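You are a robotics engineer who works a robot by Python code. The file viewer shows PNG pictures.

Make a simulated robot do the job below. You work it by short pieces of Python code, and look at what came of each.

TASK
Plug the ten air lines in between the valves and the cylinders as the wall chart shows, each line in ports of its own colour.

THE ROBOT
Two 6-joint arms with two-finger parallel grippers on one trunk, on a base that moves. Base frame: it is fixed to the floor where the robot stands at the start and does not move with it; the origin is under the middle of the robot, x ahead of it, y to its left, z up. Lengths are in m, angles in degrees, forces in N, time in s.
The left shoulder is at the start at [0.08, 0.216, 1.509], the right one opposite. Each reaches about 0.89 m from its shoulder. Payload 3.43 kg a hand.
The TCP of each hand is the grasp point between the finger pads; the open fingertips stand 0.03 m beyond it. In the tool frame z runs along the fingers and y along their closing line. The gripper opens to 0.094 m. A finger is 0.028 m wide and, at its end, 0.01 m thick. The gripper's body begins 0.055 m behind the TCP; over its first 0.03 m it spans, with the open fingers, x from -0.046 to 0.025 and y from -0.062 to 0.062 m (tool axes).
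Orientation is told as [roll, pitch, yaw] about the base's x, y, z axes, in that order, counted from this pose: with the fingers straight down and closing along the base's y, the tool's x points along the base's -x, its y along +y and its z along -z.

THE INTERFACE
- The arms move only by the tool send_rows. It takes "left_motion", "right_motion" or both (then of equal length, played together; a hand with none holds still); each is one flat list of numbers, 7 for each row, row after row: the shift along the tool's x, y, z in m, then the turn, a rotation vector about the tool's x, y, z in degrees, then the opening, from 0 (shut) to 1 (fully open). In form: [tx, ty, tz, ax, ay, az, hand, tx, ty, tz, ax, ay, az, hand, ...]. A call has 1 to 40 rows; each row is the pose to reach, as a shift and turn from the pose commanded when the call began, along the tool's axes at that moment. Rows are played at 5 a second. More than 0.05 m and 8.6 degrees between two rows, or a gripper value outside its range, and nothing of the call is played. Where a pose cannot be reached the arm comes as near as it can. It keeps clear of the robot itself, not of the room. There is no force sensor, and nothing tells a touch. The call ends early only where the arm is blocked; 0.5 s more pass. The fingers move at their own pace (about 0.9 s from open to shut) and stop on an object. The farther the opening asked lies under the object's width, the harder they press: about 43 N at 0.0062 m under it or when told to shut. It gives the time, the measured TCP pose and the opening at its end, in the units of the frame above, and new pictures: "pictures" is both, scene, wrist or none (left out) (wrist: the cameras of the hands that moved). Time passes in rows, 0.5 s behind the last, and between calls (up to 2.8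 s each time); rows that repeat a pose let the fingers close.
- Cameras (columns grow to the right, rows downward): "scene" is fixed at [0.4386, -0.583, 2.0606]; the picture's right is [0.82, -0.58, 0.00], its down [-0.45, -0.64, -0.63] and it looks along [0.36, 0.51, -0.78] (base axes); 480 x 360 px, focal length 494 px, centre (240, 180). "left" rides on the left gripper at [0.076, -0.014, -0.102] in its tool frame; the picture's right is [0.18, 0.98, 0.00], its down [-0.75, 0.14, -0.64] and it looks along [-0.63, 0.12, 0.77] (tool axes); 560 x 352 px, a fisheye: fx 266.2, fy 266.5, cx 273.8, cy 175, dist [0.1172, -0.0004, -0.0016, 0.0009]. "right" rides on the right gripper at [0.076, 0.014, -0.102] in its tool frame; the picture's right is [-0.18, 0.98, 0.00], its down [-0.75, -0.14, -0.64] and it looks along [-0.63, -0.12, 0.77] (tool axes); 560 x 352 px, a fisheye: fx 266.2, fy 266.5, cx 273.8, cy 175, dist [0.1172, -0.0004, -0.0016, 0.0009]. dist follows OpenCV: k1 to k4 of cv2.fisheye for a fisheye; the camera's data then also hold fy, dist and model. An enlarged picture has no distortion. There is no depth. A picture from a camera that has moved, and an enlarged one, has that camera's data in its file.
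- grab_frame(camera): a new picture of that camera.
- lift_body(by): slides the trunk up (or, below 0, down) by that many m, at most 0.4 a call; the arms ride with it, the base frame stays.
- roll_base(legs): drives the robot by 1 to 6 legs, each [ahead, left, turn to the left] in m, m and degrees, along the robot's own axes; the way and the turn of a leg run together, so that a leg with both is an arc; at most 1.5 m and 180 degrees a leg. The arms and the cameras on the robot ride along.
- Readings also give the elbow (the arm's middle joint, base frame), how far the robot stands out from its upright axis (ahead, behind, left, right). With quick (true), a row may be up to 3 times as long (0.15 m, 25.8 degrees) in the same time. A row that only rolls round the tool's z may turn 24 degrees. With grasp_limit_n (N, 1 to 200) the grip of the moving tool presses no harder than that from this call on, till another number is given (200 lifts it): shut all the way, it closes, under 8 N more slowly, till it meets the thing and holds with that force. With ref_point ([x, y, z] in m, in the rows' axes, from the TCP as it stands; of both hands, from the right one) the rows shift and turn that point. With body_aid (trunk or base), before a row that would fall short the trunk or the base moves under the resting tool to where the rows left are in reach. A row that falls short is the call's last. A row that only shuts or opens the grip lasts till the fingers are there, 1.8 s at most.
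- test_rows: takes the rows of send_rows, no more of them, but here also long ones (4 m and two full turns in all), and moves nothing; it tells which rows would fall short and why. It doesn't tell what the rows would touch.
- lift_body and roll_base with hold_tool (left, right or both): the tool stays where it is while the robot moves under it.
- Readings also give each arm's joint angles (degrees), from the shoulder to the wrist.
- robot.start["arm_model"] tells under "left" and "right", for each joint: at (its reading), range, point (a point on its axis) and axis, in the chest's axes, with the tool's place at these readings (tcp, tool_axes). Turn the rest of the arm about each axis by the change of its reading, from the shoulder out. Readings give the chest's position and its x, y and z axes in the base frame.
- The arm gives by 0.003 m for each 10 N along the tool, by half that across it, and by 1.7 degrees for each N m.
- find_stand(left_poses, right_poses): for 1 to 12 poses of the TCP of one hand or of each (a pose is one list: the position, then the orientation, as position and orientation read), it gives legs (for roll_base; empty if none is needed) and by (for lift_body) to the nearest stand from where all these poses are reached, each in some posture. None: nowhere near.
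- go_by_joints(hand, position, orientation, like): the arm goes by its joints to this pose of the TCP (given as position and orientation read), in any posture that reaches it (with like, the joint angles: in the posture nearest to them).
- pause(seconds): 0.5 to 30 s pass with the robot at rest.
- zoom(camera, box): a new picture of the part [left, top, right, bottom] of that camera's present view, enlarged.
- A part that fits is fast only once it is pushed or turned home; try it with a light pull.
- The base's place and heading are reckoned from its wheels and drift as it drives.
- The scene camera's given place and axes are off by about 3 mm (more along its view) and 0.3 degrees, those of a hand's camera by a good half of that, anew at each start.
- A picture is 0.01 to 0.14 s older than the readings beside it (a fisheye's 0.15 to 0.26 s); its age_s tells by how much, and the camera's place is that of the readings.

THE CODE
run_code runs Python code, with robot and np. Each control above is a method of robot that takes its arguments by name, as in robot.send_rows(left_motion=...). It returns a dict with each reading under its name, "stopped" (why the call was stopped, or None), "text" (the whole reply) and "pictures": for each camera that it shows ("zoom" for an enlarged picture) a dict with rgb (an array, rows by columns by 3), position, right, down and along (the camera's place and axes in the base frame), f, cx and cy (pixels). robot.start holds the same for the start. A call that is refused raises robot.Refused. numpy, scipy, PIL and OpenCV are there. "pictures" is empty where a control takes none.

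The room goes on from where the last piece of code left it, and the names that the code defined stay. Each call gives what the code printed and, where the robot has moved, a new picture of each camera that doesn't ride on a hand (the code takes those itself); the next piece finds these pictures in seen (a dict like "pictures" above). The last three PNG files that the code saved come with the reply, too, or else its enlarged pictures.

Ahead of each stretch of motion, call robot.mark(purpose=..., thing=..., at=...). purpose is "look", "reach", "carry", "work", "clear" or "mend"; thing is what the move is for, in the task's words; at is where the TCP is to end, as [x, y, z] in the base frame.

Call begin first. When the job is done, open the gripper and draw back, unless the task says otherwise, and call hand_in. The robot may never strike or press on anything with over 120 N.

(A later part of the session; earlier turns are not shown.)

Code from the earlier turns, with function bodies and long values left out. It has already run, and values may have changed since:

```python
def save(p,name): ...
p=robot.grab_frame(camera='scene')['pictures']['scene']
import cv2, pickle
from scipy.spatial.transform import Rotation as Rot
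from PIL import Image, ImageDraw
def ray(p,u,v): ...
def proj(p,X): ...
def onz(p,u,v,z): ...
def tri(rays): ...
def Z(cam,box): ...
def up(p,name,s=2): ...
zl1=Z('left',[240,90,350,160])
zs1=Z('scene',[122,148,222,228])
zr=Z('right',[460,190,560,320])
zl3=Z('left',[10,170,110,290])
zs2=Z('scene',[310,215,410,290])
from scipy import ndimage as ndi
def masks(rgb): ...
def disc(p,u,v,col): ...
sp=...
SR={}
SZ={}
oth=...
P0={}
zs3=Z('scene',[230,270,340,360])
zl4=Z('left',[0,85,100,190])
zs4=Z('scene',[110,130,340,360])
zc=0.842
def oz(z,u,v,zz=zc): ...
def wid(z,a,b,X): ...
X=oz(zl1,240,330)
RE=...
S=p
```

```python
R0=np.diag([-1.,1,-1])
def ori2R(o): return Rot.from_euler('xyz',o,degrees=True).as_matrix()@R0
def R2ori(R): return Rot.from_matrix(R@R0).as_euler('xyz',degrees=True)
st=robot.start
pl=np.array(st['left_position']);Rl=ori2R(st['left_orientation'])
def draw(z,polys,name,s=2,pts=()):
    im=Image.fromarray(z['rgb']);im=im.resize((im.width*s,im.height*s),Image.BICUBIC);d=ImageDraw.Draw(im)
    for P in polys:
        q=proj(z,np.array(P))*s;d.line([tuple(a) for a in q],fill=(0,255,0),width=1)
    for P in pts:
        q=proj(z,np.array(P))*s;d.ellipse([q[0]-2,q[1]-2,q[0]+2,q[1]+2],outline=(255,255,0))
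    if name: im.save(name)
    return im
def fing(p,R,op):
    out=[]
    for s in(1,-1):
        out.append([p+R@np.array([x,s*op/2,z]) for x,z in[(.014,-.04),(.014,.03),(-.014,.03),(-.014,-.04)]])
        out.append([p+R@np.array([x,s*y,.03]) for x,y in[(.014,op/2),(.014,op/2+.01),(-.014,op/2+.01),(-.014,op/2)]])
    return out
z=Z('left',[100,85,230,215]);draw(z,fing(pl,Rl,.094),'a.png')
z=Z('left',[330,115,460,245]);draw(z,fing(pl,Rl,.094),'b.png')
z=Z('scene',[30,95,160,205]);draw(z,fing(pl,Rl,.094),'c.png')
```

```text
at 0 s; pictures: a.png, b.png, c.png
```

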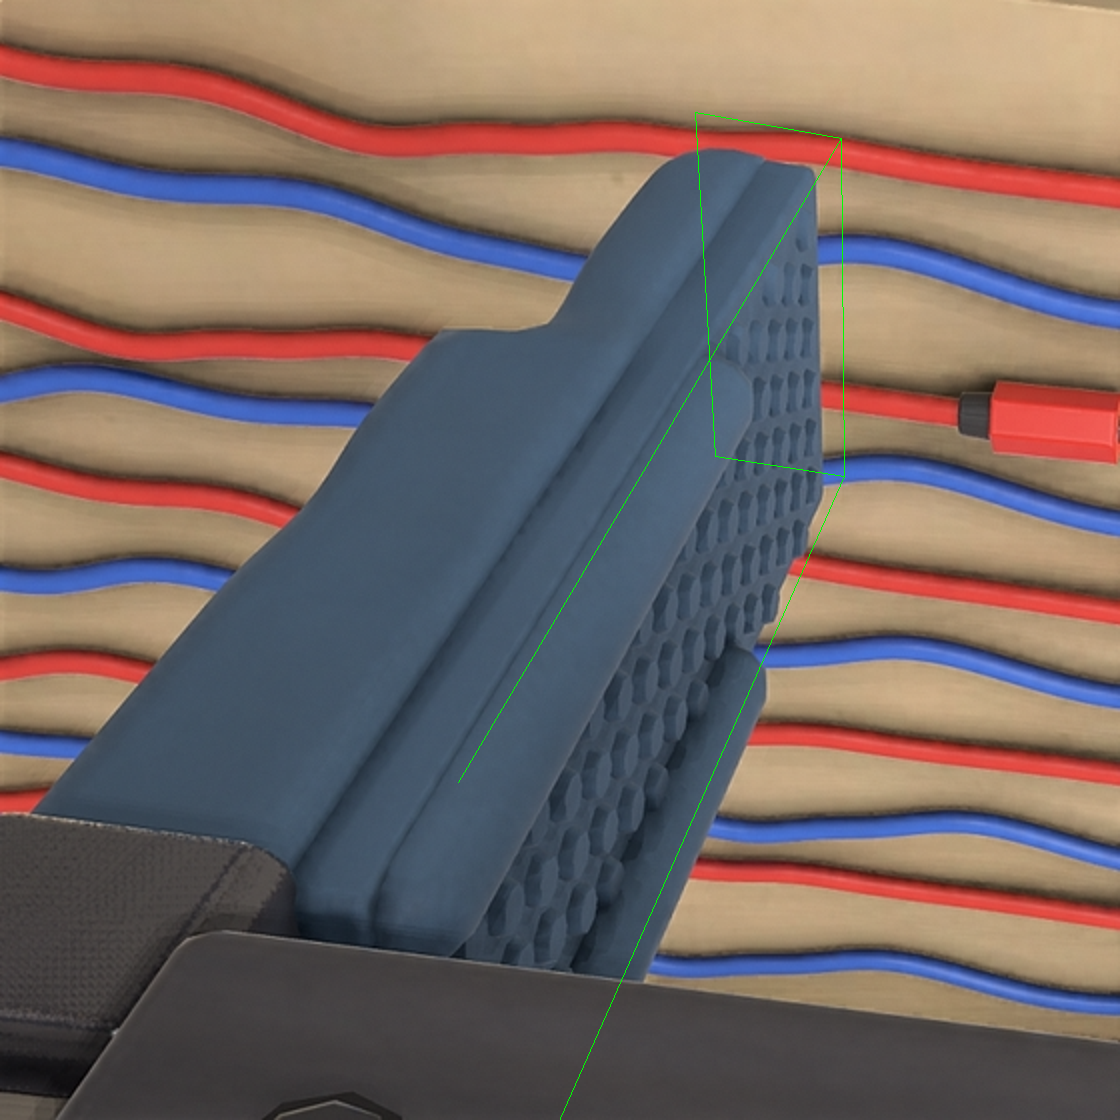

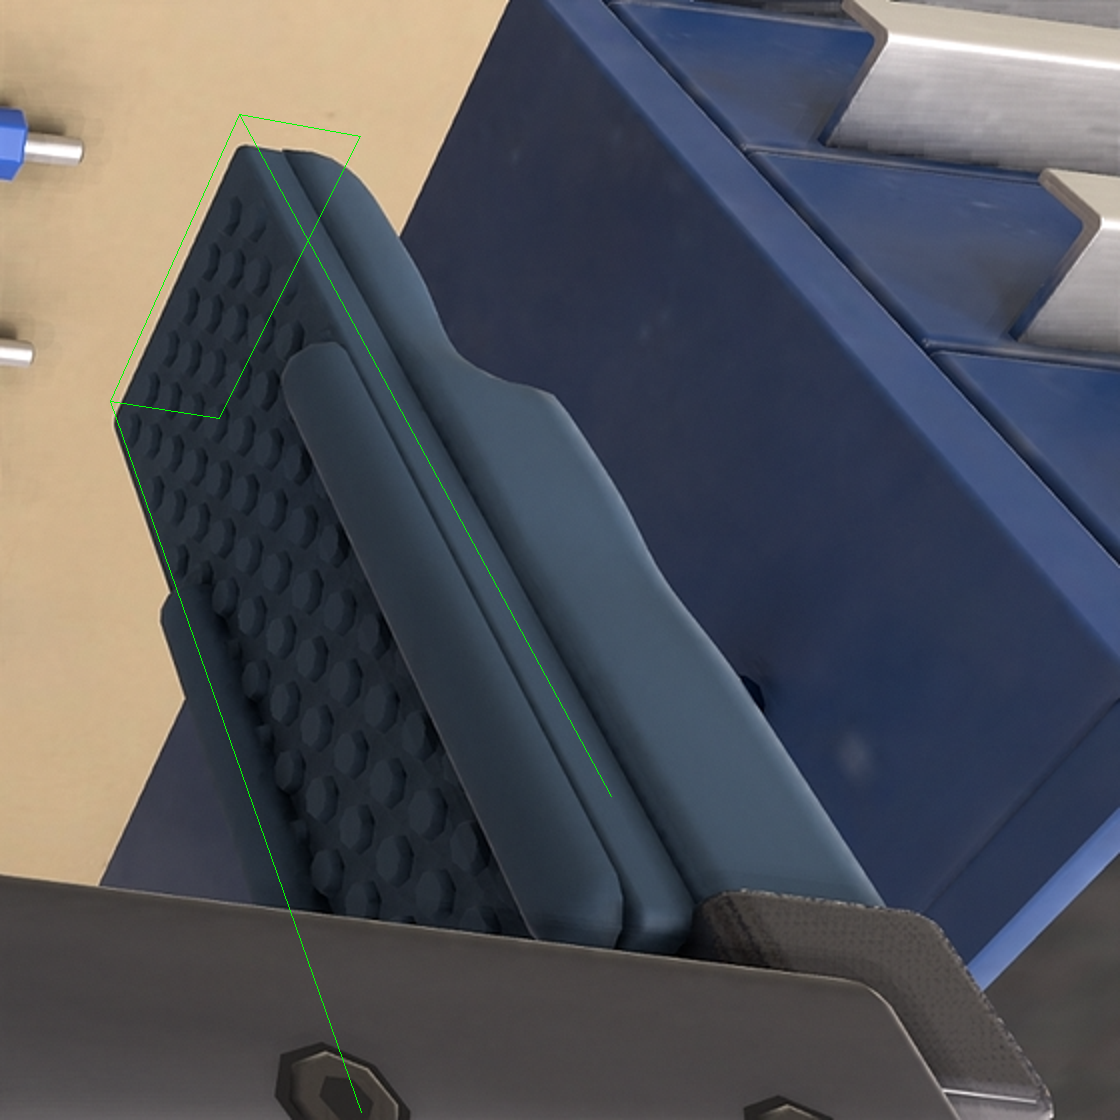

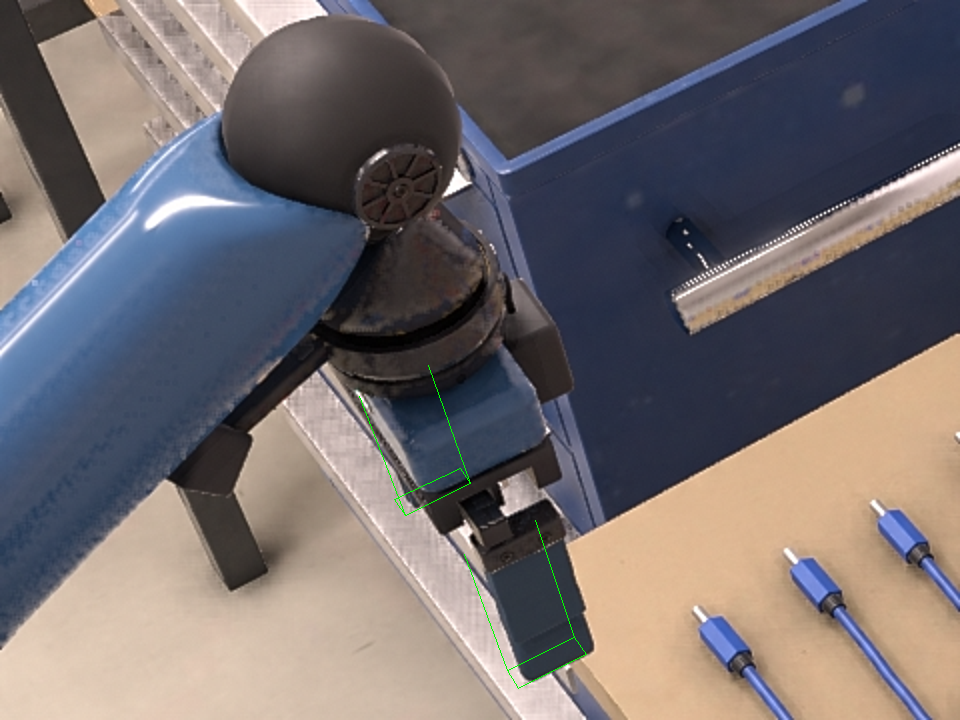

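```python
from scipy.optimize import least_squares
AM=st['arm_model']
def fk(h,q,full=False):
    m=AM[h];R=np.eye(3);t=np.zeros(3);pts=[]
    for i in range(7):
        p0=np.array(m['point'][i]);pts.append(R@p0+t)
        if i==2: continue
        a=np.array(m['axis'][i]);a=a/np.linalg.norm(a)
        Ri=Rot.from_rotvec(a*np.radians(q[i]-m['at'][i])).as_matrix()
        t=t+R@(p0-Ri@p0);R=R@Ri
    P=R@np.array(m['tcp'])+t;RR=R@np.array(m['tool_axes']).T
    return (P,RR,pts) if full else (P,RR)
IDX=[0,1,3,4,5,6]
def ik(h,P,R,q0=None):
    m=AM[h];rg=np.array(m['range'])[IDX]
    q0=np.array(m['at'] if q0 is None else q0,float)
    def f(x):
        q=np.zeros(7);q[IDX]=x;p_,r_=fk(h,q)
        return np.r_[(p_-P)*5,Rot.from_matrix(r_@R.T).as_rotvec()]
    s=least_squares(f,np.clip(q0[IDX],rg[:,0]+.5,rg[:,1]-.5),bounds=(rg[:,0],rg[:,1]),x_scale=50,xtol=1e-6,ftol=1e-8)
    q=np.zeros(7);q[IDX]=s.x
    return q,np.linalg.norm(s.fun),np.min(np.minimum(s.x-rg[:,0],rg[:,1]-s.x))
L0=robot.grab_frame(camera='left')['pictures']['left'];R0p=robot.grab_frame(camera='right')['pictures']['right']
print('cart top corner',tri([ray(S,297/3,366/3),ray(L0,938/2,405/2)]))
print('table FL corner',tri([ray(S,326/3,535/3),ray(L0,793/2,197/2)]))
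print('leg FL foot',onz(S,468/3,905/3,0),onz(L0,617/2,54/2,0),onz(R0p,868/2,88/2,0))
print('leg FR foot',onz(L0,262/2,28/2,0),onz(R0p,510/2,155/2,0))
print('cart bottom',onz(L0,693/2,100/2,0.1))
for zz in(.9,.95,1.0): print('cart back corner',onz(S,644/3,195/3,zz),'handle',onz(S,377/3,425/3,zz),onz(S,645/3,290/3,zz))
def onx(p,u,v,x):
    o,d=ray(p,u,v);return o+d*(x-o[0])/d[0]
print('chart',onx(S,851/3,345/3,1.205),onx(S,1155/3,595/3,1.225),onx(S,876/3,95/3,1.205))
print(proj(S,L0['position']))
z=Z('left',[370,130,520,230]);up(z,'a.png')
z=Z('scene',[70,20,240,180]);up(z,'b.png')
```

```text
cart top corner (array([0.721 , 0.5932, 0.9598]), [np.float64(0.0025391715533759824), np.float64(0.0025391715533762335)])
table FL corner (array([0.669 , 0.5131, 0.7735]), [np.float64(0.013173629429623917), np.float64(0.013173629429624193)])
leg FL foot [0.6866 0.419  0.    ] [0.6787 0.431  0.    ] [0.6897 0.4303 0.    ]
leg FR foot [ 0.7289 -0.3435  0.    ] [ 0.7313 -0.3464  0.    ]
cart bottom [0.7195 0.5914 0.1   ]
cart back corner [1.2163 0.6819 0.9   ] handle [0.7684 0.5216 0.9   ] [1.1212 0.5355 0.9   ]
cart back corner [1.1828 0.6274 0.95  ] handle [0.7542 0.474  0.95  ] [1.0918 0.4873 0.95  ]
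cart back corner [1.1493 0.5729 1.    ] handle [0.74   0.4264 1.    ] [1.0624 0.4391 1.    ]
chart [1.205  0.2648 0.9774] [ 1.225  -0.1528  0.9814] [1.205  0.263  1.2829]
[ 55.4732 165.3428]
at 0 s; pictures: a.png, b.png
```

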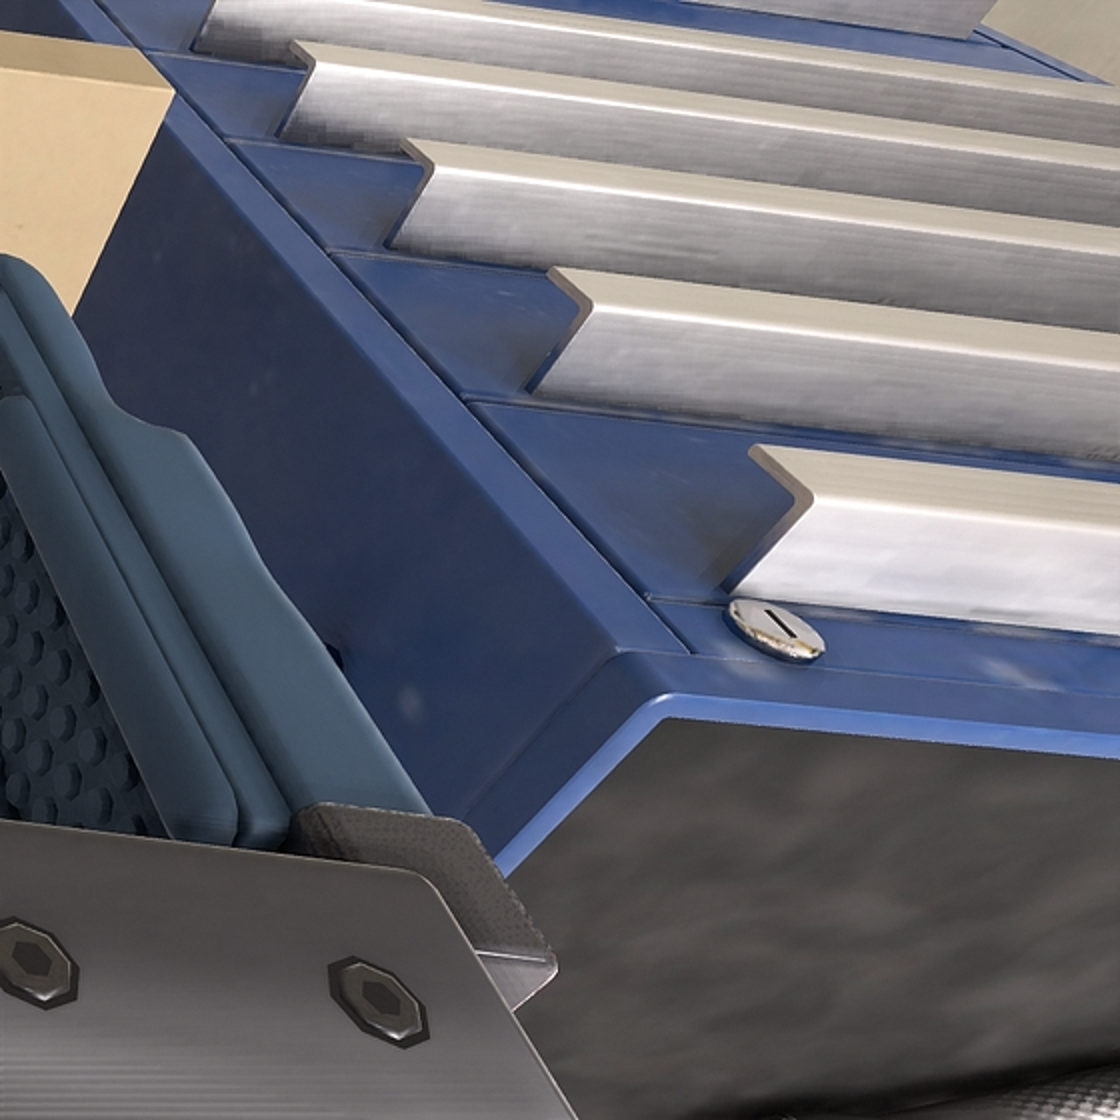

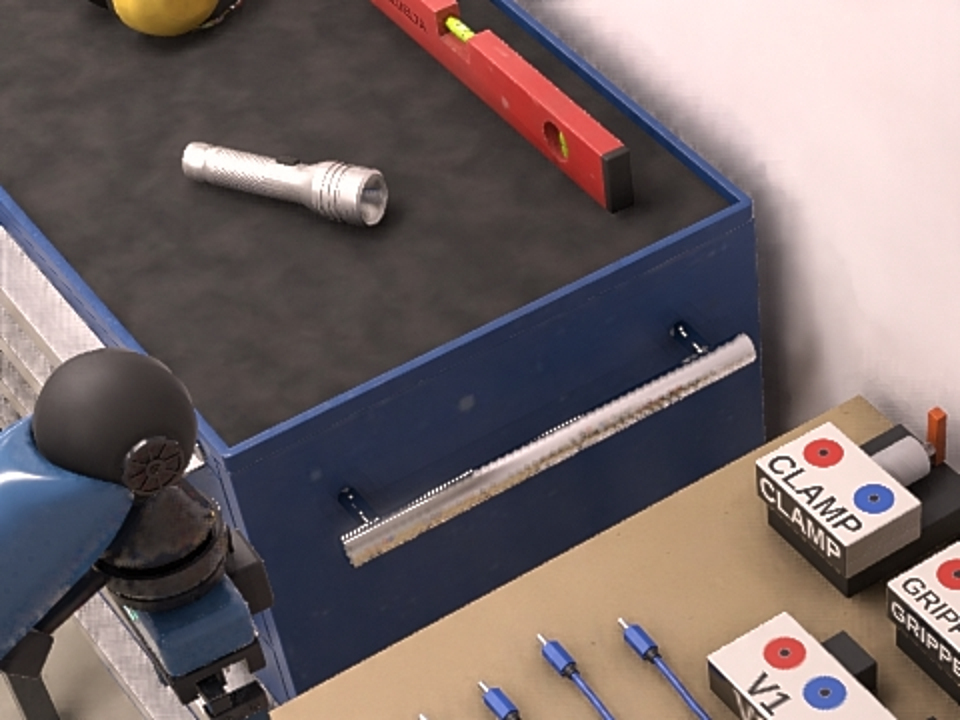

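```python
def onplane(p,u,v,P,n):
    o,d=ray(p,u,v);return o+d*((P-o)@n)/(d@n)
z=Z('left',[100,85,230,215])
for u,v in[(812,170),(765,158),(705,150),(660,172),(595,255),(555,325),(440,333),(370,410),(310,505),(230,578),(35,812),(748,385),(715,358),(465,935)]:
    print((u,v),Rl.T@(onplane(z,u/2,v/2,pl+Rl@np.array([.014,0,0]),Rl[:,0])-pl))
z2=Z('left',[330,115,460,245])
print()
for u,v in[(243,148),(285,150),(335,160),(372,200),(455,350),(553,396),(650,555),(880,905)]:
    print((u,v),Rl.T@(onplane(z2,u/2,v/2,pl+Rl@np.array([.014,0,0]),Rl[:,0])-pl))
def box(p,R,x,y,zz):
    c=lambda i,j,k:p+R@np.array([x[i],y[j],zz[k]])
    return [[c(0,0,k),c(0,1,k),c(1,1,k),c(1,0,k),c(0,0,k)] for k in(0,1)]+[[c(i,j,0),c(i,j,1)] for i in(0,1) for j in(0,1)]
z=Z('scene',[45,120,135,200]);z['rgb']=(255*(z['rgb']/255.)**.6).astype(np.uint8)
draw(z,box(pl,Rl,(-.046,.025),(-.062,.062),(-.055,-.085)),'a.png',pts=[L0['position']]);up(z,'b.png')
```

```text
(812, 170) [ 0.014  -0.0477  0.0243]
(765, 158) [ 0.014  -0.051   0.0249]
(705, 150) [ 0.014  -0.0548  0.0245]
(660, 172) [ 0.014  -0.0565  0.0201]
(595, 255) [ 0.014  -0.0566  0.0076]
(555, 325) [ 0.014  -0.056  -0.0013]
(440, 333) [ 0.014  -0.0612 -0.0042]
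(370, 410) [ 0.014  -0.0615 -0.0129]
(310, 505) [ 0.014  -0.0606 -0.0219]
(230, 578) [ 0.014  -0.0614 -0.0284]
(35, 812) [ 0.014  -0.0614 -0.0449]
(748, 385) [ 0.014  -0.0443 -0.0044]
(715, 358) [ 0.014  -0.0468 -0.0021]
(465, 935) [ 0.014  -0.0436 -0.0486]

(243, 148) [0.014  0.0457 0.0244]
(285, 150) [0.014  0.0493 0.0253]
(335, 160) [0.014  0.0533 0.0251]
(372, 200) [0.014  0.0544 0.0196]
(455, 350) [0.014  0.0537 0.0001]
(553, 396) [ 0.014   0.0592 -0.0036]
(650, 555) [ 0.014   0.0587 -0.0194]
(880, 905) [ 0.014   0.0589 -0.045 ]
at 0 s; pictures: a.png, b.png
```

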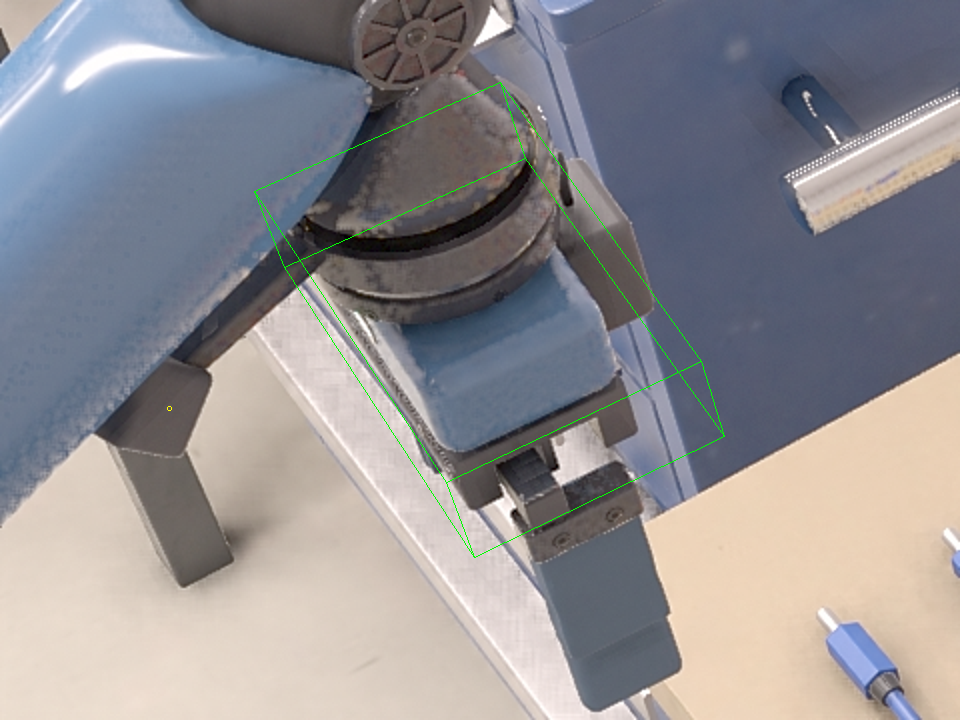

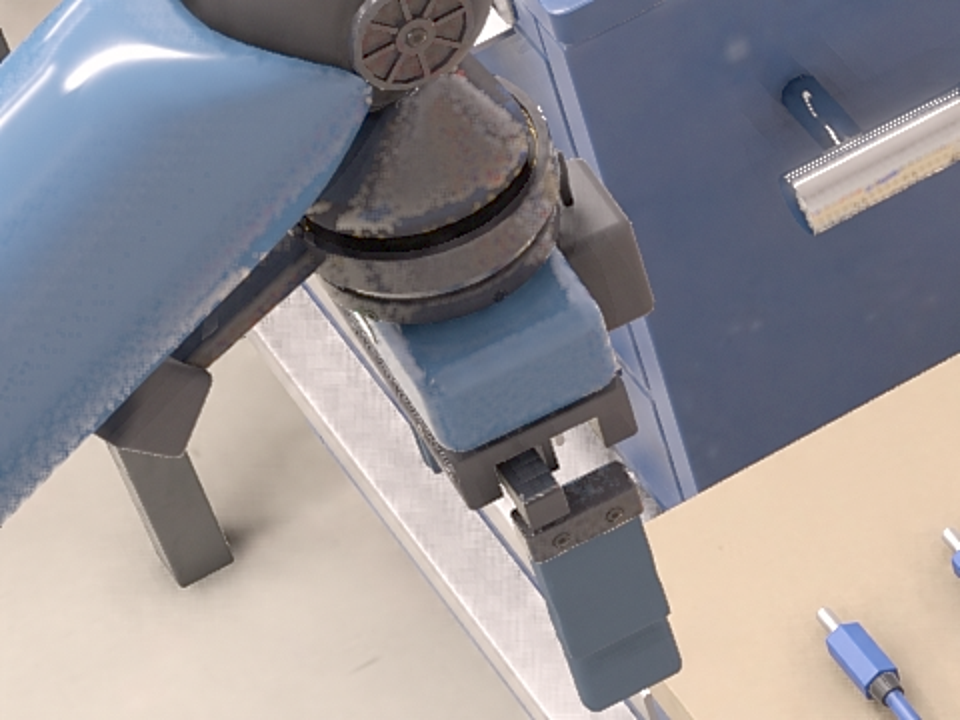

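```python
for zz in(.15,.25,.35): print('shelf',onz(R0p,522/2,268/2,zz),onz(R0p,922/2,193/2,zz))
TH=np.radians(3.1);ZT=0.835
PHI=np.radians(40)
def unit(v): v=np.array(v,float);return v/np.linalg.norm(v)
def tool_from_plug(c,a,n,phi=PHI,s0=-0.0075,hc=-0.006):
    a=unit(a);n=unit(n-a*(n@a))
    zt=np.cos(phi)*a-np.sin(phi)*n;xt=np.sin(phi)*a+np.cos(phi)*n
    R=np.stack([xt,np.cross(zt,xt),zt],1)
    return c+s0*a+hc*n+0.014*xt-0.029*zt,R
def nvec(al): 
    a=np.radians(al)-TH;return np.array([-np.cos(a),np.sin(a),0])
UP=np.array([0,0,1.])
G={'left':{'r0':(.683,.267),'b0':(.70,.367),'r1':(.739,.21),'b3':(.86,.39),'b4':(.915,.37),'r4':(.883,.258)},
   'right':{'r0':(.724,-.265),'b0':(.735,-.167),'r1':(.778,-.322),'b4':(.931,-.165),'r4':(.912,-.275)}}
INS=[('left','V1r',(30,60,90)),('right','GRIPPERr',(-20,-50,-80)),('left','CLAMPr',(-30,0,30)),('right','V2r',(0,-40,-80)),('left','V3b',(0,40,80)),('right','LIFTr',(0,-40,-80)),('left','V4b',(0,40,80)),('right','STOPb',(30,0,-40)),('left','PUSHERb',(0,40,80)),('right','V5b',(0,-40,-80))]
def seed(h,kind):
    s=1 if h=='left' else -1
    return [0,20,0,70,0,-60,0]
def bestik(h,P,R):
    out=[]
    for q0 in ([0,30,0,60,0,-60,0],[0,20,0,70,50,-80,80],[0,20,0,70,-50,-80,-80],[0,20,0,70,50,-80,-80],[0,20,0,70,-50,-80,80]):
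        out.append(ik(h,P,R,q0))
        if out[-1][1]<2e-3: break
    return min(out,key=lambda o:o[1])
for ch in ([.40,.05,1.33],):
    ch=np.array(ch);print(ch)
    for h in G:
        for k,xy in G[h].items():
            a=np.array([-np.sin(TH),np.cos(TH),0])*(1 if h=='left' else -1)
            P,R=tool_from_plug(np.r_[xy,.842],a,UP);q,e,m=bestik(h,P-ch,R);print(h,k,q.round(),round(e,3),round(m),fk(h,q,True)[2][3]+ch)
    for h,k,als in INS:
        for al in als:
            P,R=tool_from_plug(P0[k]+UP*.0135,-UP,nvec(al));q,e,m=bestik(h,P-ch,R);print(h,k,al,q.round(),round(e,3),round(m),fk(h,q,True)[2][3]+ch)
```

```text
shelf [ 0.9225 -0.3554  0.15  ] [0.8746 0.5015 0.15  ]
shelf [ 0.8641 -0.3389  0.25  ] [0.8212 0.4279 0.25  ]
shelf [ 0.8056 -0.3224  0.35  ] [0.7678 0.3542 0.35  ]
[0.4  0.05 1.33]
left r0 [ -36.  -19.    0.  118.  -45. -115.  -69.] 0.248 0 [0.4126 0.315  0.9756]
left b0 [ -18.  -18.    0.  119.  -51. -113.  -85.] 0.0 2 [0.4068 0.2898 0.9741]
left r1 [ -40.   -7.    0.  107.  -46. -115.  -67.] 0.294 0 [0.4745 0.2699 0.966 ]
left b3 [  -8.    6.    0.   95.  -51. -105.  -92.] 0.0 10 [0.5536 0.2556 0.9737]
left b4 [  -9.   15.    0.   83.  -51. -105.  -88.] 0.0 10 [0.6091 0.2444 0.9904]
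left r4 [ -24.   15.    0.   82.  -49. -115.  -78.] 0.015 0 [0.5994 0.212  0.9904]
right r0 [ -18.  -17.    0.  118.  -51. -109.  -89.] 0.0 6 [ 0.4119 -0.1882  0.973 ]
right b0 [-34. -12.   0. 112. 131. 115. 103.] 0.13 0 [ 0.4493 -0.1865  0.9678]
right r1 [ -4. -10.   0. 112. -51. -99. -99.] 0.0 16 [ 0.451  -0.1678  0.967 ]
right b4 [ -22.   20.    0.   76.  -50. -108.  -82.] 0.0 7 [ 0.6249 -0.1071  1.0013]
right r4 [  -9.   12.    0.   88.  -51. -101.  -93.] 0.0 14 [ 0.5871 -0.1484  0.9825]
left V1r 30 [ 13.   4.   0. 109.  25. -82. -36.] 0.0 33 [0.5429 0.2801 0.9718]
left V1r 60 [ 19.  15.   0.  96.  39. -97. -66.] 0.0 18 [0.6009 0.3072 0.9892]
left V1r 90 [  19.   28.    0.   76.   41. -110.  -93.] 0.0 5 [0.6705 0.3306 1.0268]
right GRIPPERr -20 [-36.  44.   0.  53. -10. -58.  15.] 0.0 51 [ 0.7045 -0.0025  1.0944]
right GRIPPERr -50 [-28.  46.   0.  49.  18. -59. -29.] 0.0 47 [ 0.7315 -0.0298  1.1047]
right GRIPPERr -80 [-23.  64.   0.  12.  39. -58. -75.] 0.063 10 [ 0.7945 -0.0303  1.2065]
left CLAMPr -30 [  6.  24.   0.  87. -18. -75.  26.] 0.0 40 [0.6601 0.2843 1.0143]
left CLAMPr 0 [ 15.  22.   0.  90.   8. -73. -12.] 0.0 42 [0.6458 0.3111 1.0092]
left CLAMPr 30 [ 23.  29.   0.  79.  30. -81. -47.] 0.0 34 [0.6712 0.3477 1.0315]
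right V2r 0 [-44.  22.   0.  85. -26. -76.  40.] 0.0 39 [ 0.6027 -0.0479  1.0081]
right V2r -40 [-31.  18.   0.  91.   8. -70. -12.] 0.0 45 [ 0.6046 -0.0899  0.9964]
right V2r -80 [-21.  28.   0.  75.  35. -83. -60.] 0.0 32 [ 0.6702 -0.0914  1.0287]
left V3b 0 [-34.  14.   0.  97. -23. -78.  35.] 0.0 37 [0.581  0.1972 0.9871]
left V3b 40 [-20.  11.   0. 101.  11. -74. -16.] 0.0 41 [0.5784 0.23   0.9814]
left V3b 80 [-10.  22.   0.  85.  36. -89. -62.] 0.0 26 [0.6475 0.2367 1.0082]
right LIFTr 0 [-11.  25.   0.  86.  -5. -71.   8.] 0.0 44 [ 0.6633 -0.1303  1.0176]
right LIFTr -40 [  0.  30.   0.  77.  27. -77. -42.] 0.0 38 [ 0.6952 -0.1671  1.0365]
right LIFTr -80 [  5.  52.   0.  37.  40. -88. -89.] 0.0 27 [ 0.7883 -0.1912  1.1383]
left V4b 0 [-43.  24.   0.  81. -28. -77.  46.] 0.0 38 [0.6131 0.1401 1.0153]
left V4b 40 [-31.  18.   0.  91.   4. -69.  -6.] 0.0 46 [0.6071 0.188  0.9979]
left V4b 80 [-21.  27.   0.  77.  33. -81. -55.] 0.0 34 [0.666  0.1954 1.0252]
right STOPb 30 [  5.  28.   0.  80. -15. -71.  22.] 0.0 44 [ 0.6842 -0.1823  1.0292]
right STOPb 0 [ 14.  28.   0.  81.  11. -71. -17.] 0.0 44 [ 0.6758 -0.213   1.0269]
right STOPb -40 [ 22.  41.   0.  59.  36. -82. -65.] 0.0 33 [ 0.7248 -0.2645  1.0795]
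left PUSHERb 0 [-27.  32.   0.  74. -20. -71.  30.] 0.0 44 [0.6807 0.1647 1.0437]
left PUSHERb 40 [-15.  31.   0.  76.  15. -70. -22.] 0.0 45 [0.6901 0.2079 1.0385]
left PUSHERb 80 [ -8.  47.   0.  48.  38. -80. -71.] 0.0 35 [0.7659 0.2263 1.1083]
right V5b 0 [  2.   4.   0. 110.   3. -74.  -4.] 0.0 37 [ 0.5431 -0.1674  0.9715]
right V5b -40 [ 15.  13.   0.  99.  33. -88. -52.] 0.0 27 [ 0.591  -0.1949  0.9846]
right V5b -80 [  17.   29.    0.   73.   41. -106.  -90.] 0.0 9 [ 0.6809 -0.2278  1.033 ]
at 0 s; pictures: none, as the robot has not moved
```

```python
for ch in ([.40,.05,1.40],[.40,.05,1.46],[.44,.05,1.44],[.44,.05,1.50],[.36,.05,1.40]):
    ch=np.array(ch);print(ch);s=''
    for h in G:
        for k,xy in G[h].items():
            a=np.array([-np.sin(TH),np.cos(TH),0])*(1 if h=='left' else -1)
            P,R=tool_from_plug(np.r_[xy,.842],a,UP);q,e,m=bestik(h,P-ch,R);s+=f"{h[0]}{k}:{'X%.2f'%e if e>2e-3 else round(m)} "
    print(s);s=''
    for h,k,als in INS:
        s+=f' {h[0]}{k}:'
        for al in als:
            P,R=tool_from_plug(P0[k]+UP*.0135,-UP,nvec(al));q,e,m=bestik(h,P-ch,R);s+=f"{'X' if e>2e-3 else round(m)},"
    print(s)
```

```text
[0.4  0.05 1.4 ]
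lr0:X0.10 lb0:10 lr1:X0.13 lb3:18 lb4:19 lr4:8 rr0:14 rb0:1 rr1:24 rb4:16 rr4:23 
 lV1r:45,28,14, rGRIPPERr:33,26,X, lCLAMPr:51,53,44, rV2r:50,57,42, lV3b:48,53,36, rLIFTr:56,48,X, lV4b:48,58,45, rSTOPb:55,56,42, lPUSHERb:55,57,22, rV5b:48,37,19,
[0.4  0.05 1.46]
lr0:3 lb0:17 lr1:2 lb3:26 lb4:28 lr4:18 rr0:21 rb0:9 rr1:31 rb4:26 rr4:31 
 lV1r:54,36,24, rGRIPPERr:X,X,X, lCLAMPr:61,64,54, rV2r:59,66,44, lV3b:58,64,45, rLIFTr:62,50,X, lV4b:54,65,47, rSTOPb:55,56,X, lPUSHERb:46,49,X, rV5b:59,46,29,
[0.44 0.05 1.44]
lr0:X0.06 lb0:13 lr1:X0.08 lb3:21 lb4:22 lr4:11 rr0:17 rb0:3 rr1:29 rb4:18 rr4:26 
 lV1r:48,30,16, rGRIPPERr:40,36,X, lCLAMPr:55,57,46, rV2r:53,62,46, lV3b:51,56,39, rLIFTr:59,51,22, lV4b:51,63,49, rSTOPb:58,59,44, lPUSHERb:57,60,38, rV5b:48,41,20,
[0.44 0.05 1.5 ]
lr0:6 lb0:21 lr1:6 lb3:29 lb4:31 lr4:21 rr0:25 rb0:12 rr1:36 rb4:29 rr4:34 
 lV1r:59,39,26, rGRIPPERr:X,X,X, lCLAMPr:65,68,56, rV2r:56,65,46, lV3b:61,69,49, rLIFTr:64,54,X, lV4b:52,64,49, rSTOPb:58,59,23, lPUSHERb:48,53,X, rV5b:60,50,31,
[0.36 0.05 1.4 ]
lr0:X0.05 lb0:11 lr1:X0.07 lb3:20 lb4:22 lr4:12 rr0:16 rb0:4 rr1:25 rb4:21 rr4:25 
 lV1r:46,31,20, rGRIPPERr:X,X,X, lCLAMPr:55,57,49, rV2r:54,59,46, lV3b:51,55,39, rLIFTr:60,49,X, lV4b:53,61,48, rSTOPb:54,56,X, lPUSHERb:46,48,X, rV5b:55,40,25,
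at 0 s; pictures: none, as the robot has not moved
```

```python
def ortho(zs,x0,x1,y0,y1,z,res=0.0007,grid=.05):
    xs=np.arange(x1,x0,-res);ys=np.arange(y1,y0,-res)
    X,Y=np.meshgrid(xs,ys,indexing='ij');Pp=np.stack([X.ravel(),Y.ravel(),np.full(X.size,z)],1)
    out=np.zeros(X.shape+(3,),np.uint8)
    for p_ in zs:
        uv=(proj(p_,Pp)-.5).reshape(X.shape+(2,)).astype(np.float32);H,W=p_['rgb'].shape[:2]
        ok=(uv[...,0]>0)&(uv[...,0]<W-1)&(uv[...,1]>0)&(uv[...,1]<H-1)&(((Pp-p_['position'])@p_['along']).reshape(X.shape)>0)
        im=cv2.remap(p_['rgb'],uv[...,0],uv[...,1],cv2.INTER_LINEAR);out[ok]=im[ok]
    im=Image.fromarray(out);d=ImageDraw.Draw(im)
    for x in np.arange(np.ceil(x0/grid)*grid,x1,grid):
        d.text((2,(x1-x)/res),'%.2f'%x,fill=(0,255,0))
        for y in np.arange(np.ceil(y0/grid)*grid,y1,grid):
            u,v=(y1-y)/res,(x1-x)/res;d.line([u-3,v,u+3,v],fill=(0,255,0));d.line([u,v-3,u,v+3],fill=(0,255,0))
    for y in np.arange(np.ceil(y0/grid)*grid,y1,grid): d.text(((y1-y)/res,2),'%.2f'%y,fill=(0,255,0))
    return im
T0=[Z('scene',[u,v,u+120,v+90]) for u in(110,220,330) for v in(110,190,270)]
ortho(T0,.64,1.02,-.38,.45,.839,.00055).save('a.png')
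```

```text
at 0 s; pictures: a.png
```

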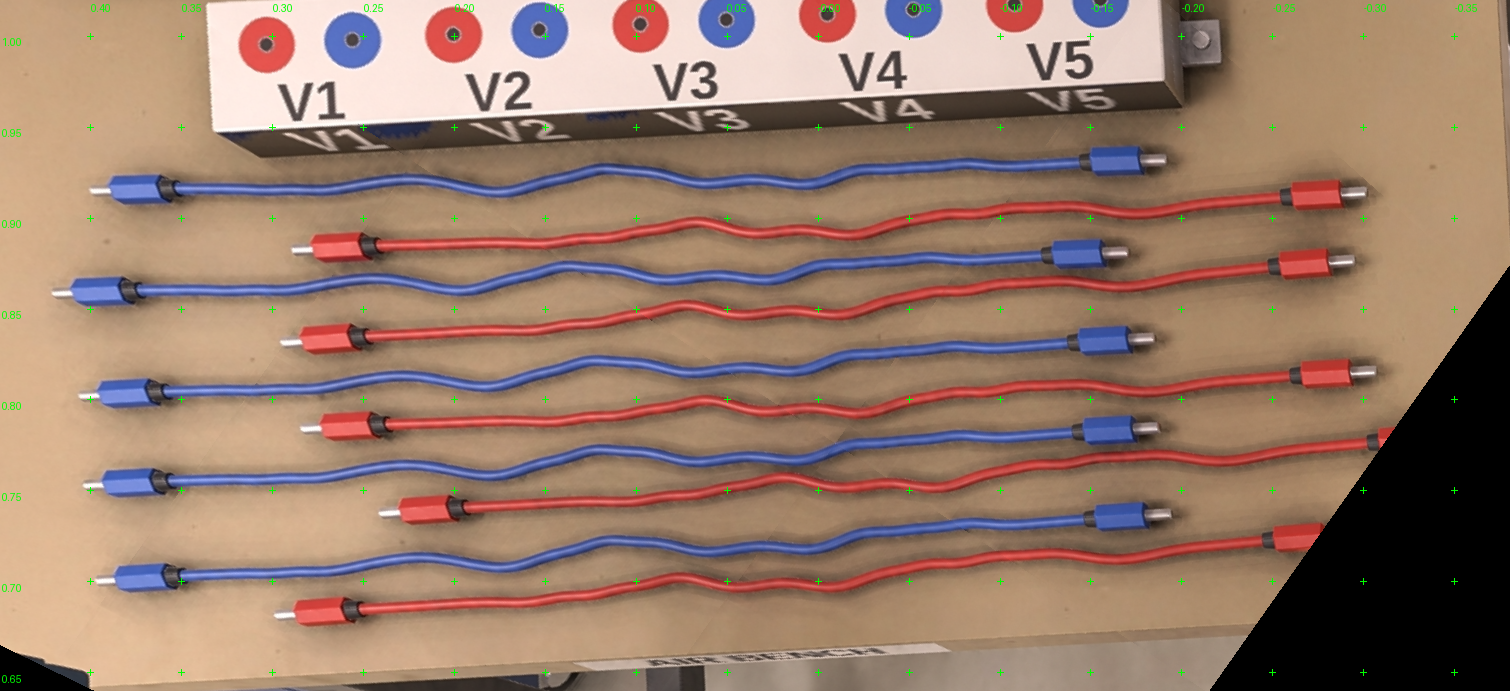

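```python
def pose6(P,R): return [float(x) for x in np.r_[P,R2ori(R)]]
lp=[pose6(*tool_from_plug(P0[k]+UP*.0135,-UP,nvec(al))) for k,al in(('V1r',45),('CLAMPr',20),('PUSHERb',20),('V4b',30))]
rp=[pose6(*tool_from_plug(P0[k]+UP*.0135,-UP,nvec(al))) for k,al in(('GRIPPERr',-45),('LIFTr',-50),('STOPb',-40))]
print(robot.find_stand(left_poses=lp,right_poses=rp)['text'])
```

```text
legs: [[0.45, 0.075, 0.0]]
by: -0.3
at 0 s; pictures: scene
```

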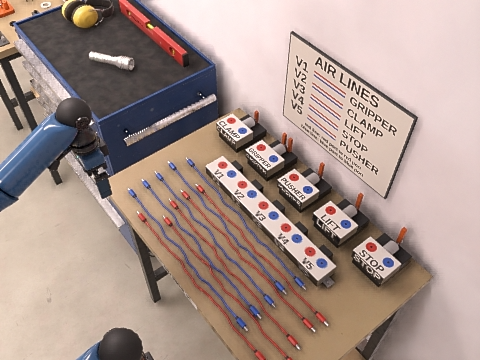

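```python
robot.mark(purpose='reach',thing='air lines on the bench',at=[0.885,-0.162,1.0])
r=robot.roll_base(legs=[[0.44,0.05,0]]);print(r['text'])
for c in ('left','right'):
    up(robot.grab_frame(camera=c)['pictures'][c],c+'.png')
```

```text
clock: 4.9
left_position: [1.0275, 0.3158, 1.1084]
left_orientation: [-0.2, 0.0, -0.1]
left_opening: 0.0939
left_joint angles: [5.7, 29.5, 0.0, 85.6, 0.0, -115.1, -5.7]
left_elbow: [0.7281, 0.2861, 1.2117]
right_position: [0.8811, -0.162, 0.9996]
right_orientation: [0.1, 0.0, 0.0]
right_opening: 0.0941
right_joint angles: [-0.7, 2.0, 0.0, 104.9, 0.0, -107.0, 0.7]
right_elbow: [0.5694, -0.1666, 1.1472]
trunk travel left (down, up): [-0.84, 0.0]
robot x, y, heading: [0.4384, 0.0479, -0.0]
stands out: [0.637, 0.393, 0.329, 0.331]
chest position: [0.4359, 0.0493, 1.5091]
chest axes: [[1.0, -0.0003, 0.0003], [0.0003, 1.0, 0.0001], [-0.0003, -0.0001, 1.0]]
at 5 s; pictures: scene, left.png, right.png
```

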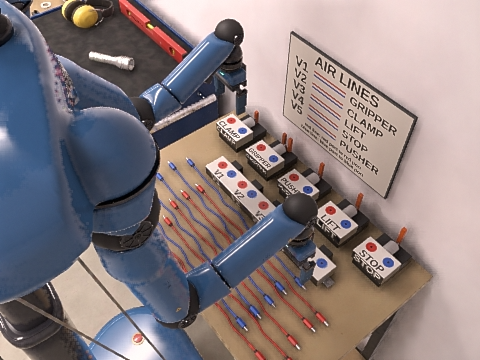

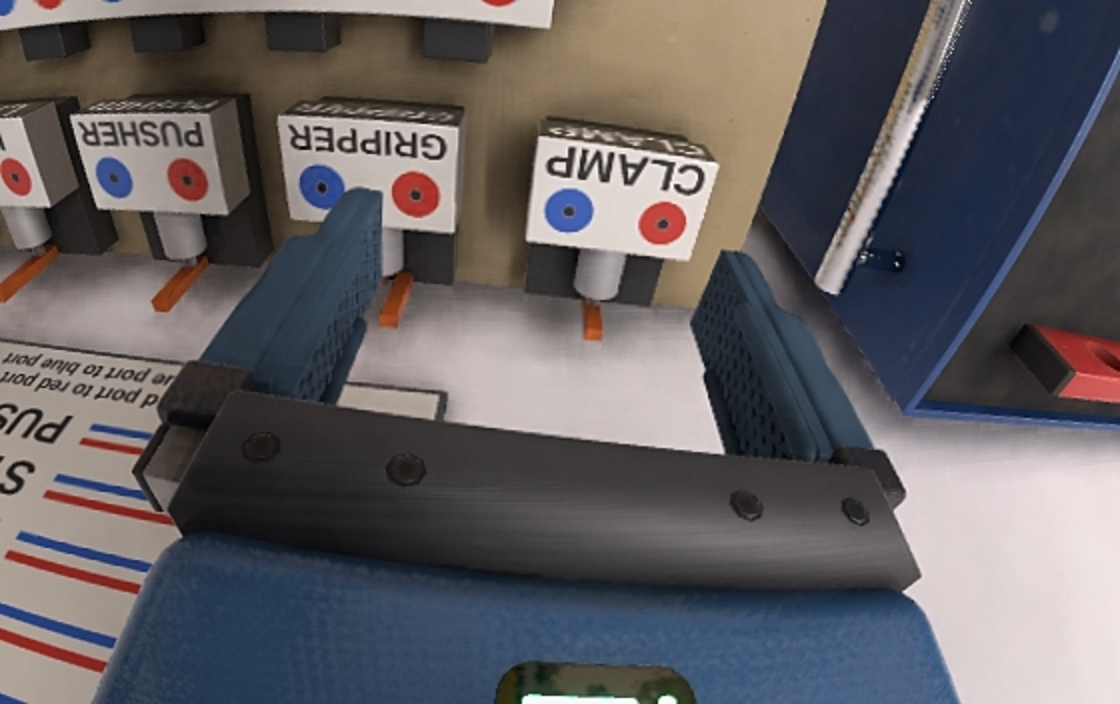

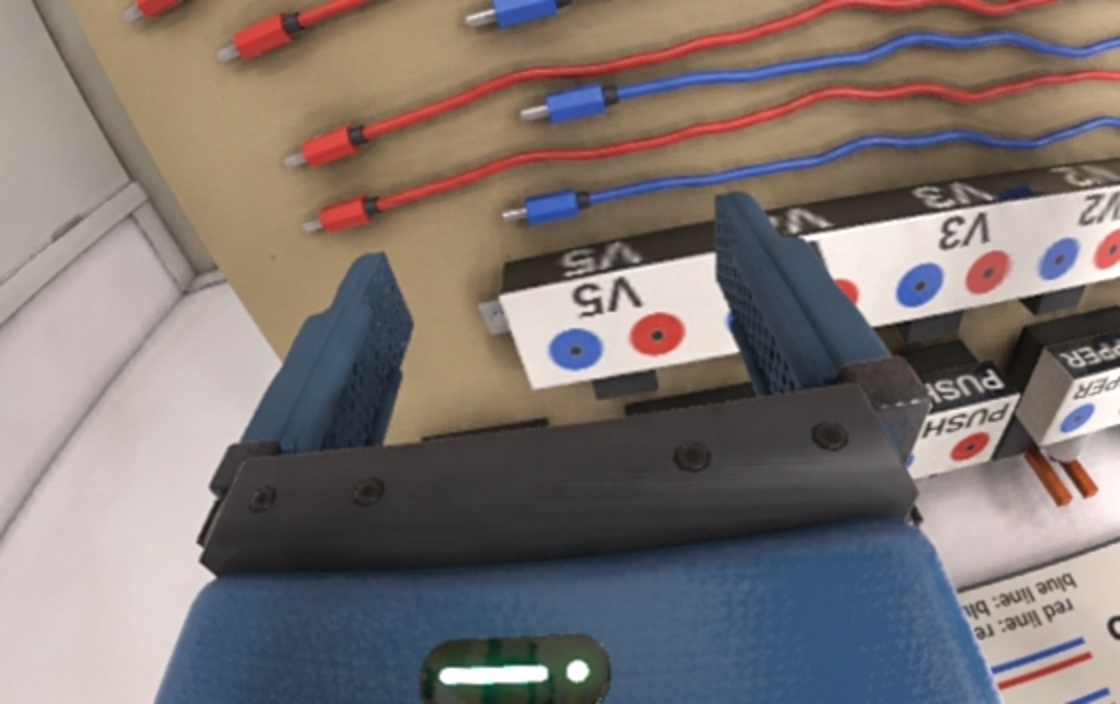

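```python
def samp(img,uv):
    uv=np.asarray(uv);sh=uv.shape[:-1];u=uv.reshape(-1,2)-.5
    return np.stack([ndi.map_coordinates(img[...,i].astype(float),[u[:,1],u[:,0]],order=1,cval=np.nan) for i in range(3)],-1).reshape(sh+(3,))
def fit_disc(z,C,col,r0=0.0145,win=0.008,dbg=False):
    c=np.array(C,float);r=r0;ang=np.linspace(0,2*np.pi,90,endpoint=False);D=np.stack([np.cos(ang),np.sin(ang),0*ang],1)
    for it,w in enumerate((win,win*.6,0.003,0.0025)):
        t=np.linspace(-w,w,61);Pp=c+D[:,None,:]*(r+t)[None,:,None]
        I=samp(z['rgb'],proj(z,Pp.reshape(-1,3)).reshape(len(ang),len(t),2))
        ch=(I[...,0]-I[...,1]) if col=='r' else (I[...,2]-I[...,0])
        lum=I[...,1] if col=='r' else I[...,0]
        pts=[]
        for i in range(len(ang)):
            if np.isnan(ch[i]).any(): continue
            g=-np.gradient(ndi.gaussian_filter1d(ch[i],1.5));j=np.argmax(g[4:-4])+4
            k=12 if it>=2 else 6
            a,b=max(j-k,0),min(j+k,60)
            if ch[i,a]-ch[i,b]<35 or lum[i,b]<lum[i,a]+40 or ch[i,b]>45 or ch[i,b]<-45: continue
            f=np.clip((ch[i,a:b+1]-ch[i,b])/(ch[i,a]-ch[i,b]),0,1)
            tt=t[a]+np.trapezoid(f,t[a:b+1])
            pts.append(c+D[i]*(r+tt))
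        if len(pts)<20: return None
        pts=np.array(pts)
        s=least_squares(lambda x:np.hypot(pts[:,0]-x[0],pts[:,1]-x[1])-x[2],[c[0],c[1],r],loss='cauchy',f_scale=2e-4 if it else 1e-3)
        c[:2]=s.x[:2];r=s.x[2]
    return c,r,len(pts),float(np.median(abs(s.fun)))
def zat(cam,fr,X,half):
    u,v=proj(fr,X);H,W=fr['rgb'].shape[:2]
    if not(0<u<W and 0<v<H) or (X-fr['position'])@fr['along']<0.01: return None
    hv=half*.75 if cam=='scene' else half
    u=np.clip(u,half,W-half);v=np.clip(v,hv,H-hv)
    return Z(cam,[u-half,v-hv,u+half,v+hv])
def F(cam): return robot.grab_frame(camera=cam)['pictures'][cam]
def see_ports(cam,PP,names=None,verbose=True,win=.008):
    fr=F(cam);out={}
    for k in (names or PP):
        z=zat(cam,fr,PP[k],46 if cam!='scene' else 40)
        if z is None: continue
        f=fit_disc(z,PP[k],k[-1],win=win)
        if f is None: continue
        out[k]=dict(c=f[0],r=f[1],n=f[2],res=f[3],z=z)
        if verbose: print(cam,k,((f[0]-PP[k])*1e3).round(2)[:2],'r %.2f n %d res %.3f'%(f[1]*1e3,f[2],f[3]*1e3))
    return fr,out
S0={k:fit_disc(SZ[k],P0[k],k[-1]) for k in P0}
print([round(v[1]*1e3,2) for v in S0.values()])
OB=[]
for c in('left','right'):
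    fr,o=see_ports(c,P0);OB.append((c,fr,o,r))
Image.new('RGB',(8,8)).save('a.png')
```

```text
[np.float64(15.01), np.float64(15.02), np.float64(15.06), np.float64(15.03), np.float64(15.01), np.float64(14.99), np.float64(15.05), np.float64(15.04), np.float64(15.02), np.float64(14.99), np.float64(14.92), np.float64(14.94), np.float64(14.92), np.float64(14.95), np.float64(14.91), np.float64(14.94), np.float64(14.94), np.float64(14.96), np.float64(14.97), np.float64(14.97)]
left V4r [-10.1   -4.71] r 15.26 n 68 res 0.037
left V4b [-9.91 -4.99] r 15.21 n 36 res 0.023
left CLAMPr [-9.8  -0.26] r 15.20 n 90 res 0.020
left CLAMPb [-9.66 -0.99] r 15.18 n 90 res 0.019
left GRIPPERr [-9.37 -1.76] r 15.20 n 90 res 0.020
left GRIPPERb [-9.21 -2.26] r 15.21 n 72 res 0.017
left PUSHERr [-9.01 -3.19] r 15.18 n 90 res 0.018
left PUSHERb [-8.81 -3.65] r 15.19 n 90 res 0.015
left LIFTr [-8.62 -4.45] r 15.17 n 90 res 0.023
right V2r [-9.33 -3.03] r 15.04 n 67 res 0.040
right V2b [-9.38 -2.81] r 15.04 n 90 res 0.042
right V3r [-9.37 -2.5 ] r 14.99 n 90 res 0.026
right V3b [-9.39 -2.23] r 14.98 n 90 res 0.022
right V5r [-9.42 -1.22] r 15.03 n 90 res 0.032
right V5b [-9.48 -0.88] r 14.98 n 90 res 0.025
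right GRIPPERb [-9.51 -2.1 ] r 15.03 n 90 res 0.055
right PUSHERr [-9.53 -1.83] r 14.99 n 90 res 0.029
at 5 s; pictures: a.png
```

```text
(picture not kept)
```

```python
CY=['CLAMP','GRIPPER','PUSHER','LIFT','STOP']
def layout(dx=.125,dy=0,dz=.03,sv=.1,sc=.155,pv=.023,pc=.03):
    L={}
    for i in range(5):
        for c,s in(('r',1),('b',-1)):
            L[f'V{i+1}{c}']=np.array([0,(2-i)*sv+s*pv,0.])
            L[CY[i]+c]=np.array([dx,dy+(2-i)*sc+s*pc,dz])
    return L
def camR(p):
    M=np.stack([p['right'],p['down'],p['along']],1);U,_,Vt=np.linalg.svd(M);return U@Vt
def camM(p): return np.stack([p['right'],p['down'],p['along']],1)
def Rz(a): return Rot.from_rotvec([0,0,a]).as_matrix()
views=[('scene',S,{k:dict(c=v[0],r=v[1],n=v[2]) for k,v in S0.items()})]+[(c,fr,o) for c,fr,o,_ in OB]
def resid(x):
    L=layout(x[0],x[1],x[2],.1,x[3],x[4],x[5]);out=[]
    for i,(c,fr,o) in enumerate(views):
        v=x[6+6*i:12+6*i];T=np.array([.99135,.0551,.8745])+v[:3];R=Rot.from_rotvec(v[3:]).as_matrix()@Rz(TH)
        for k,ob in o.items():
            if ob['n']<60: continue
            X=T+R@L[k]-fr['position'];d=ob['c']-fr['position']
            out+=list((unit(X)-unit(d))*np.linalg.norm(d)*1e3/(3 if c=='scene' else 1))
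    return np.array(out)
s=least_squares(resid,np.r_[.125,0,.03,.155,.023,.03,np.zeros(18)],x_scale=1e-3)
print(s.x[:6]*1e3,np.std(s.fun));print((s.x[6:].reshape(3,6)*[1e3,1e3,1e3,57.3,57.3,57.3]).round(2))
print(np.sqrt(np.diag(np.linalg.inv(s.jac.T@s.jac)))[:6]*1e3*np.std(s.fun))
```

```text
[121.8043  -0.0832  41.0774 154.9913  23.0093  30.0075] 0.014153754897048437
[[  0.3    0.3   -0.5   -0.27   5.4    0.02]
 [-10.52  -1.9    2.85  -0.26   5.26   0.13]
 [ -8.16  -1.    -1.54  -0.21   4.9    0.05]]
[23102.1193     0.0392 68503.3879     0.0238     0.0063     0.007 ]
at 5 s; pictures: none, as the robot has not moved
```

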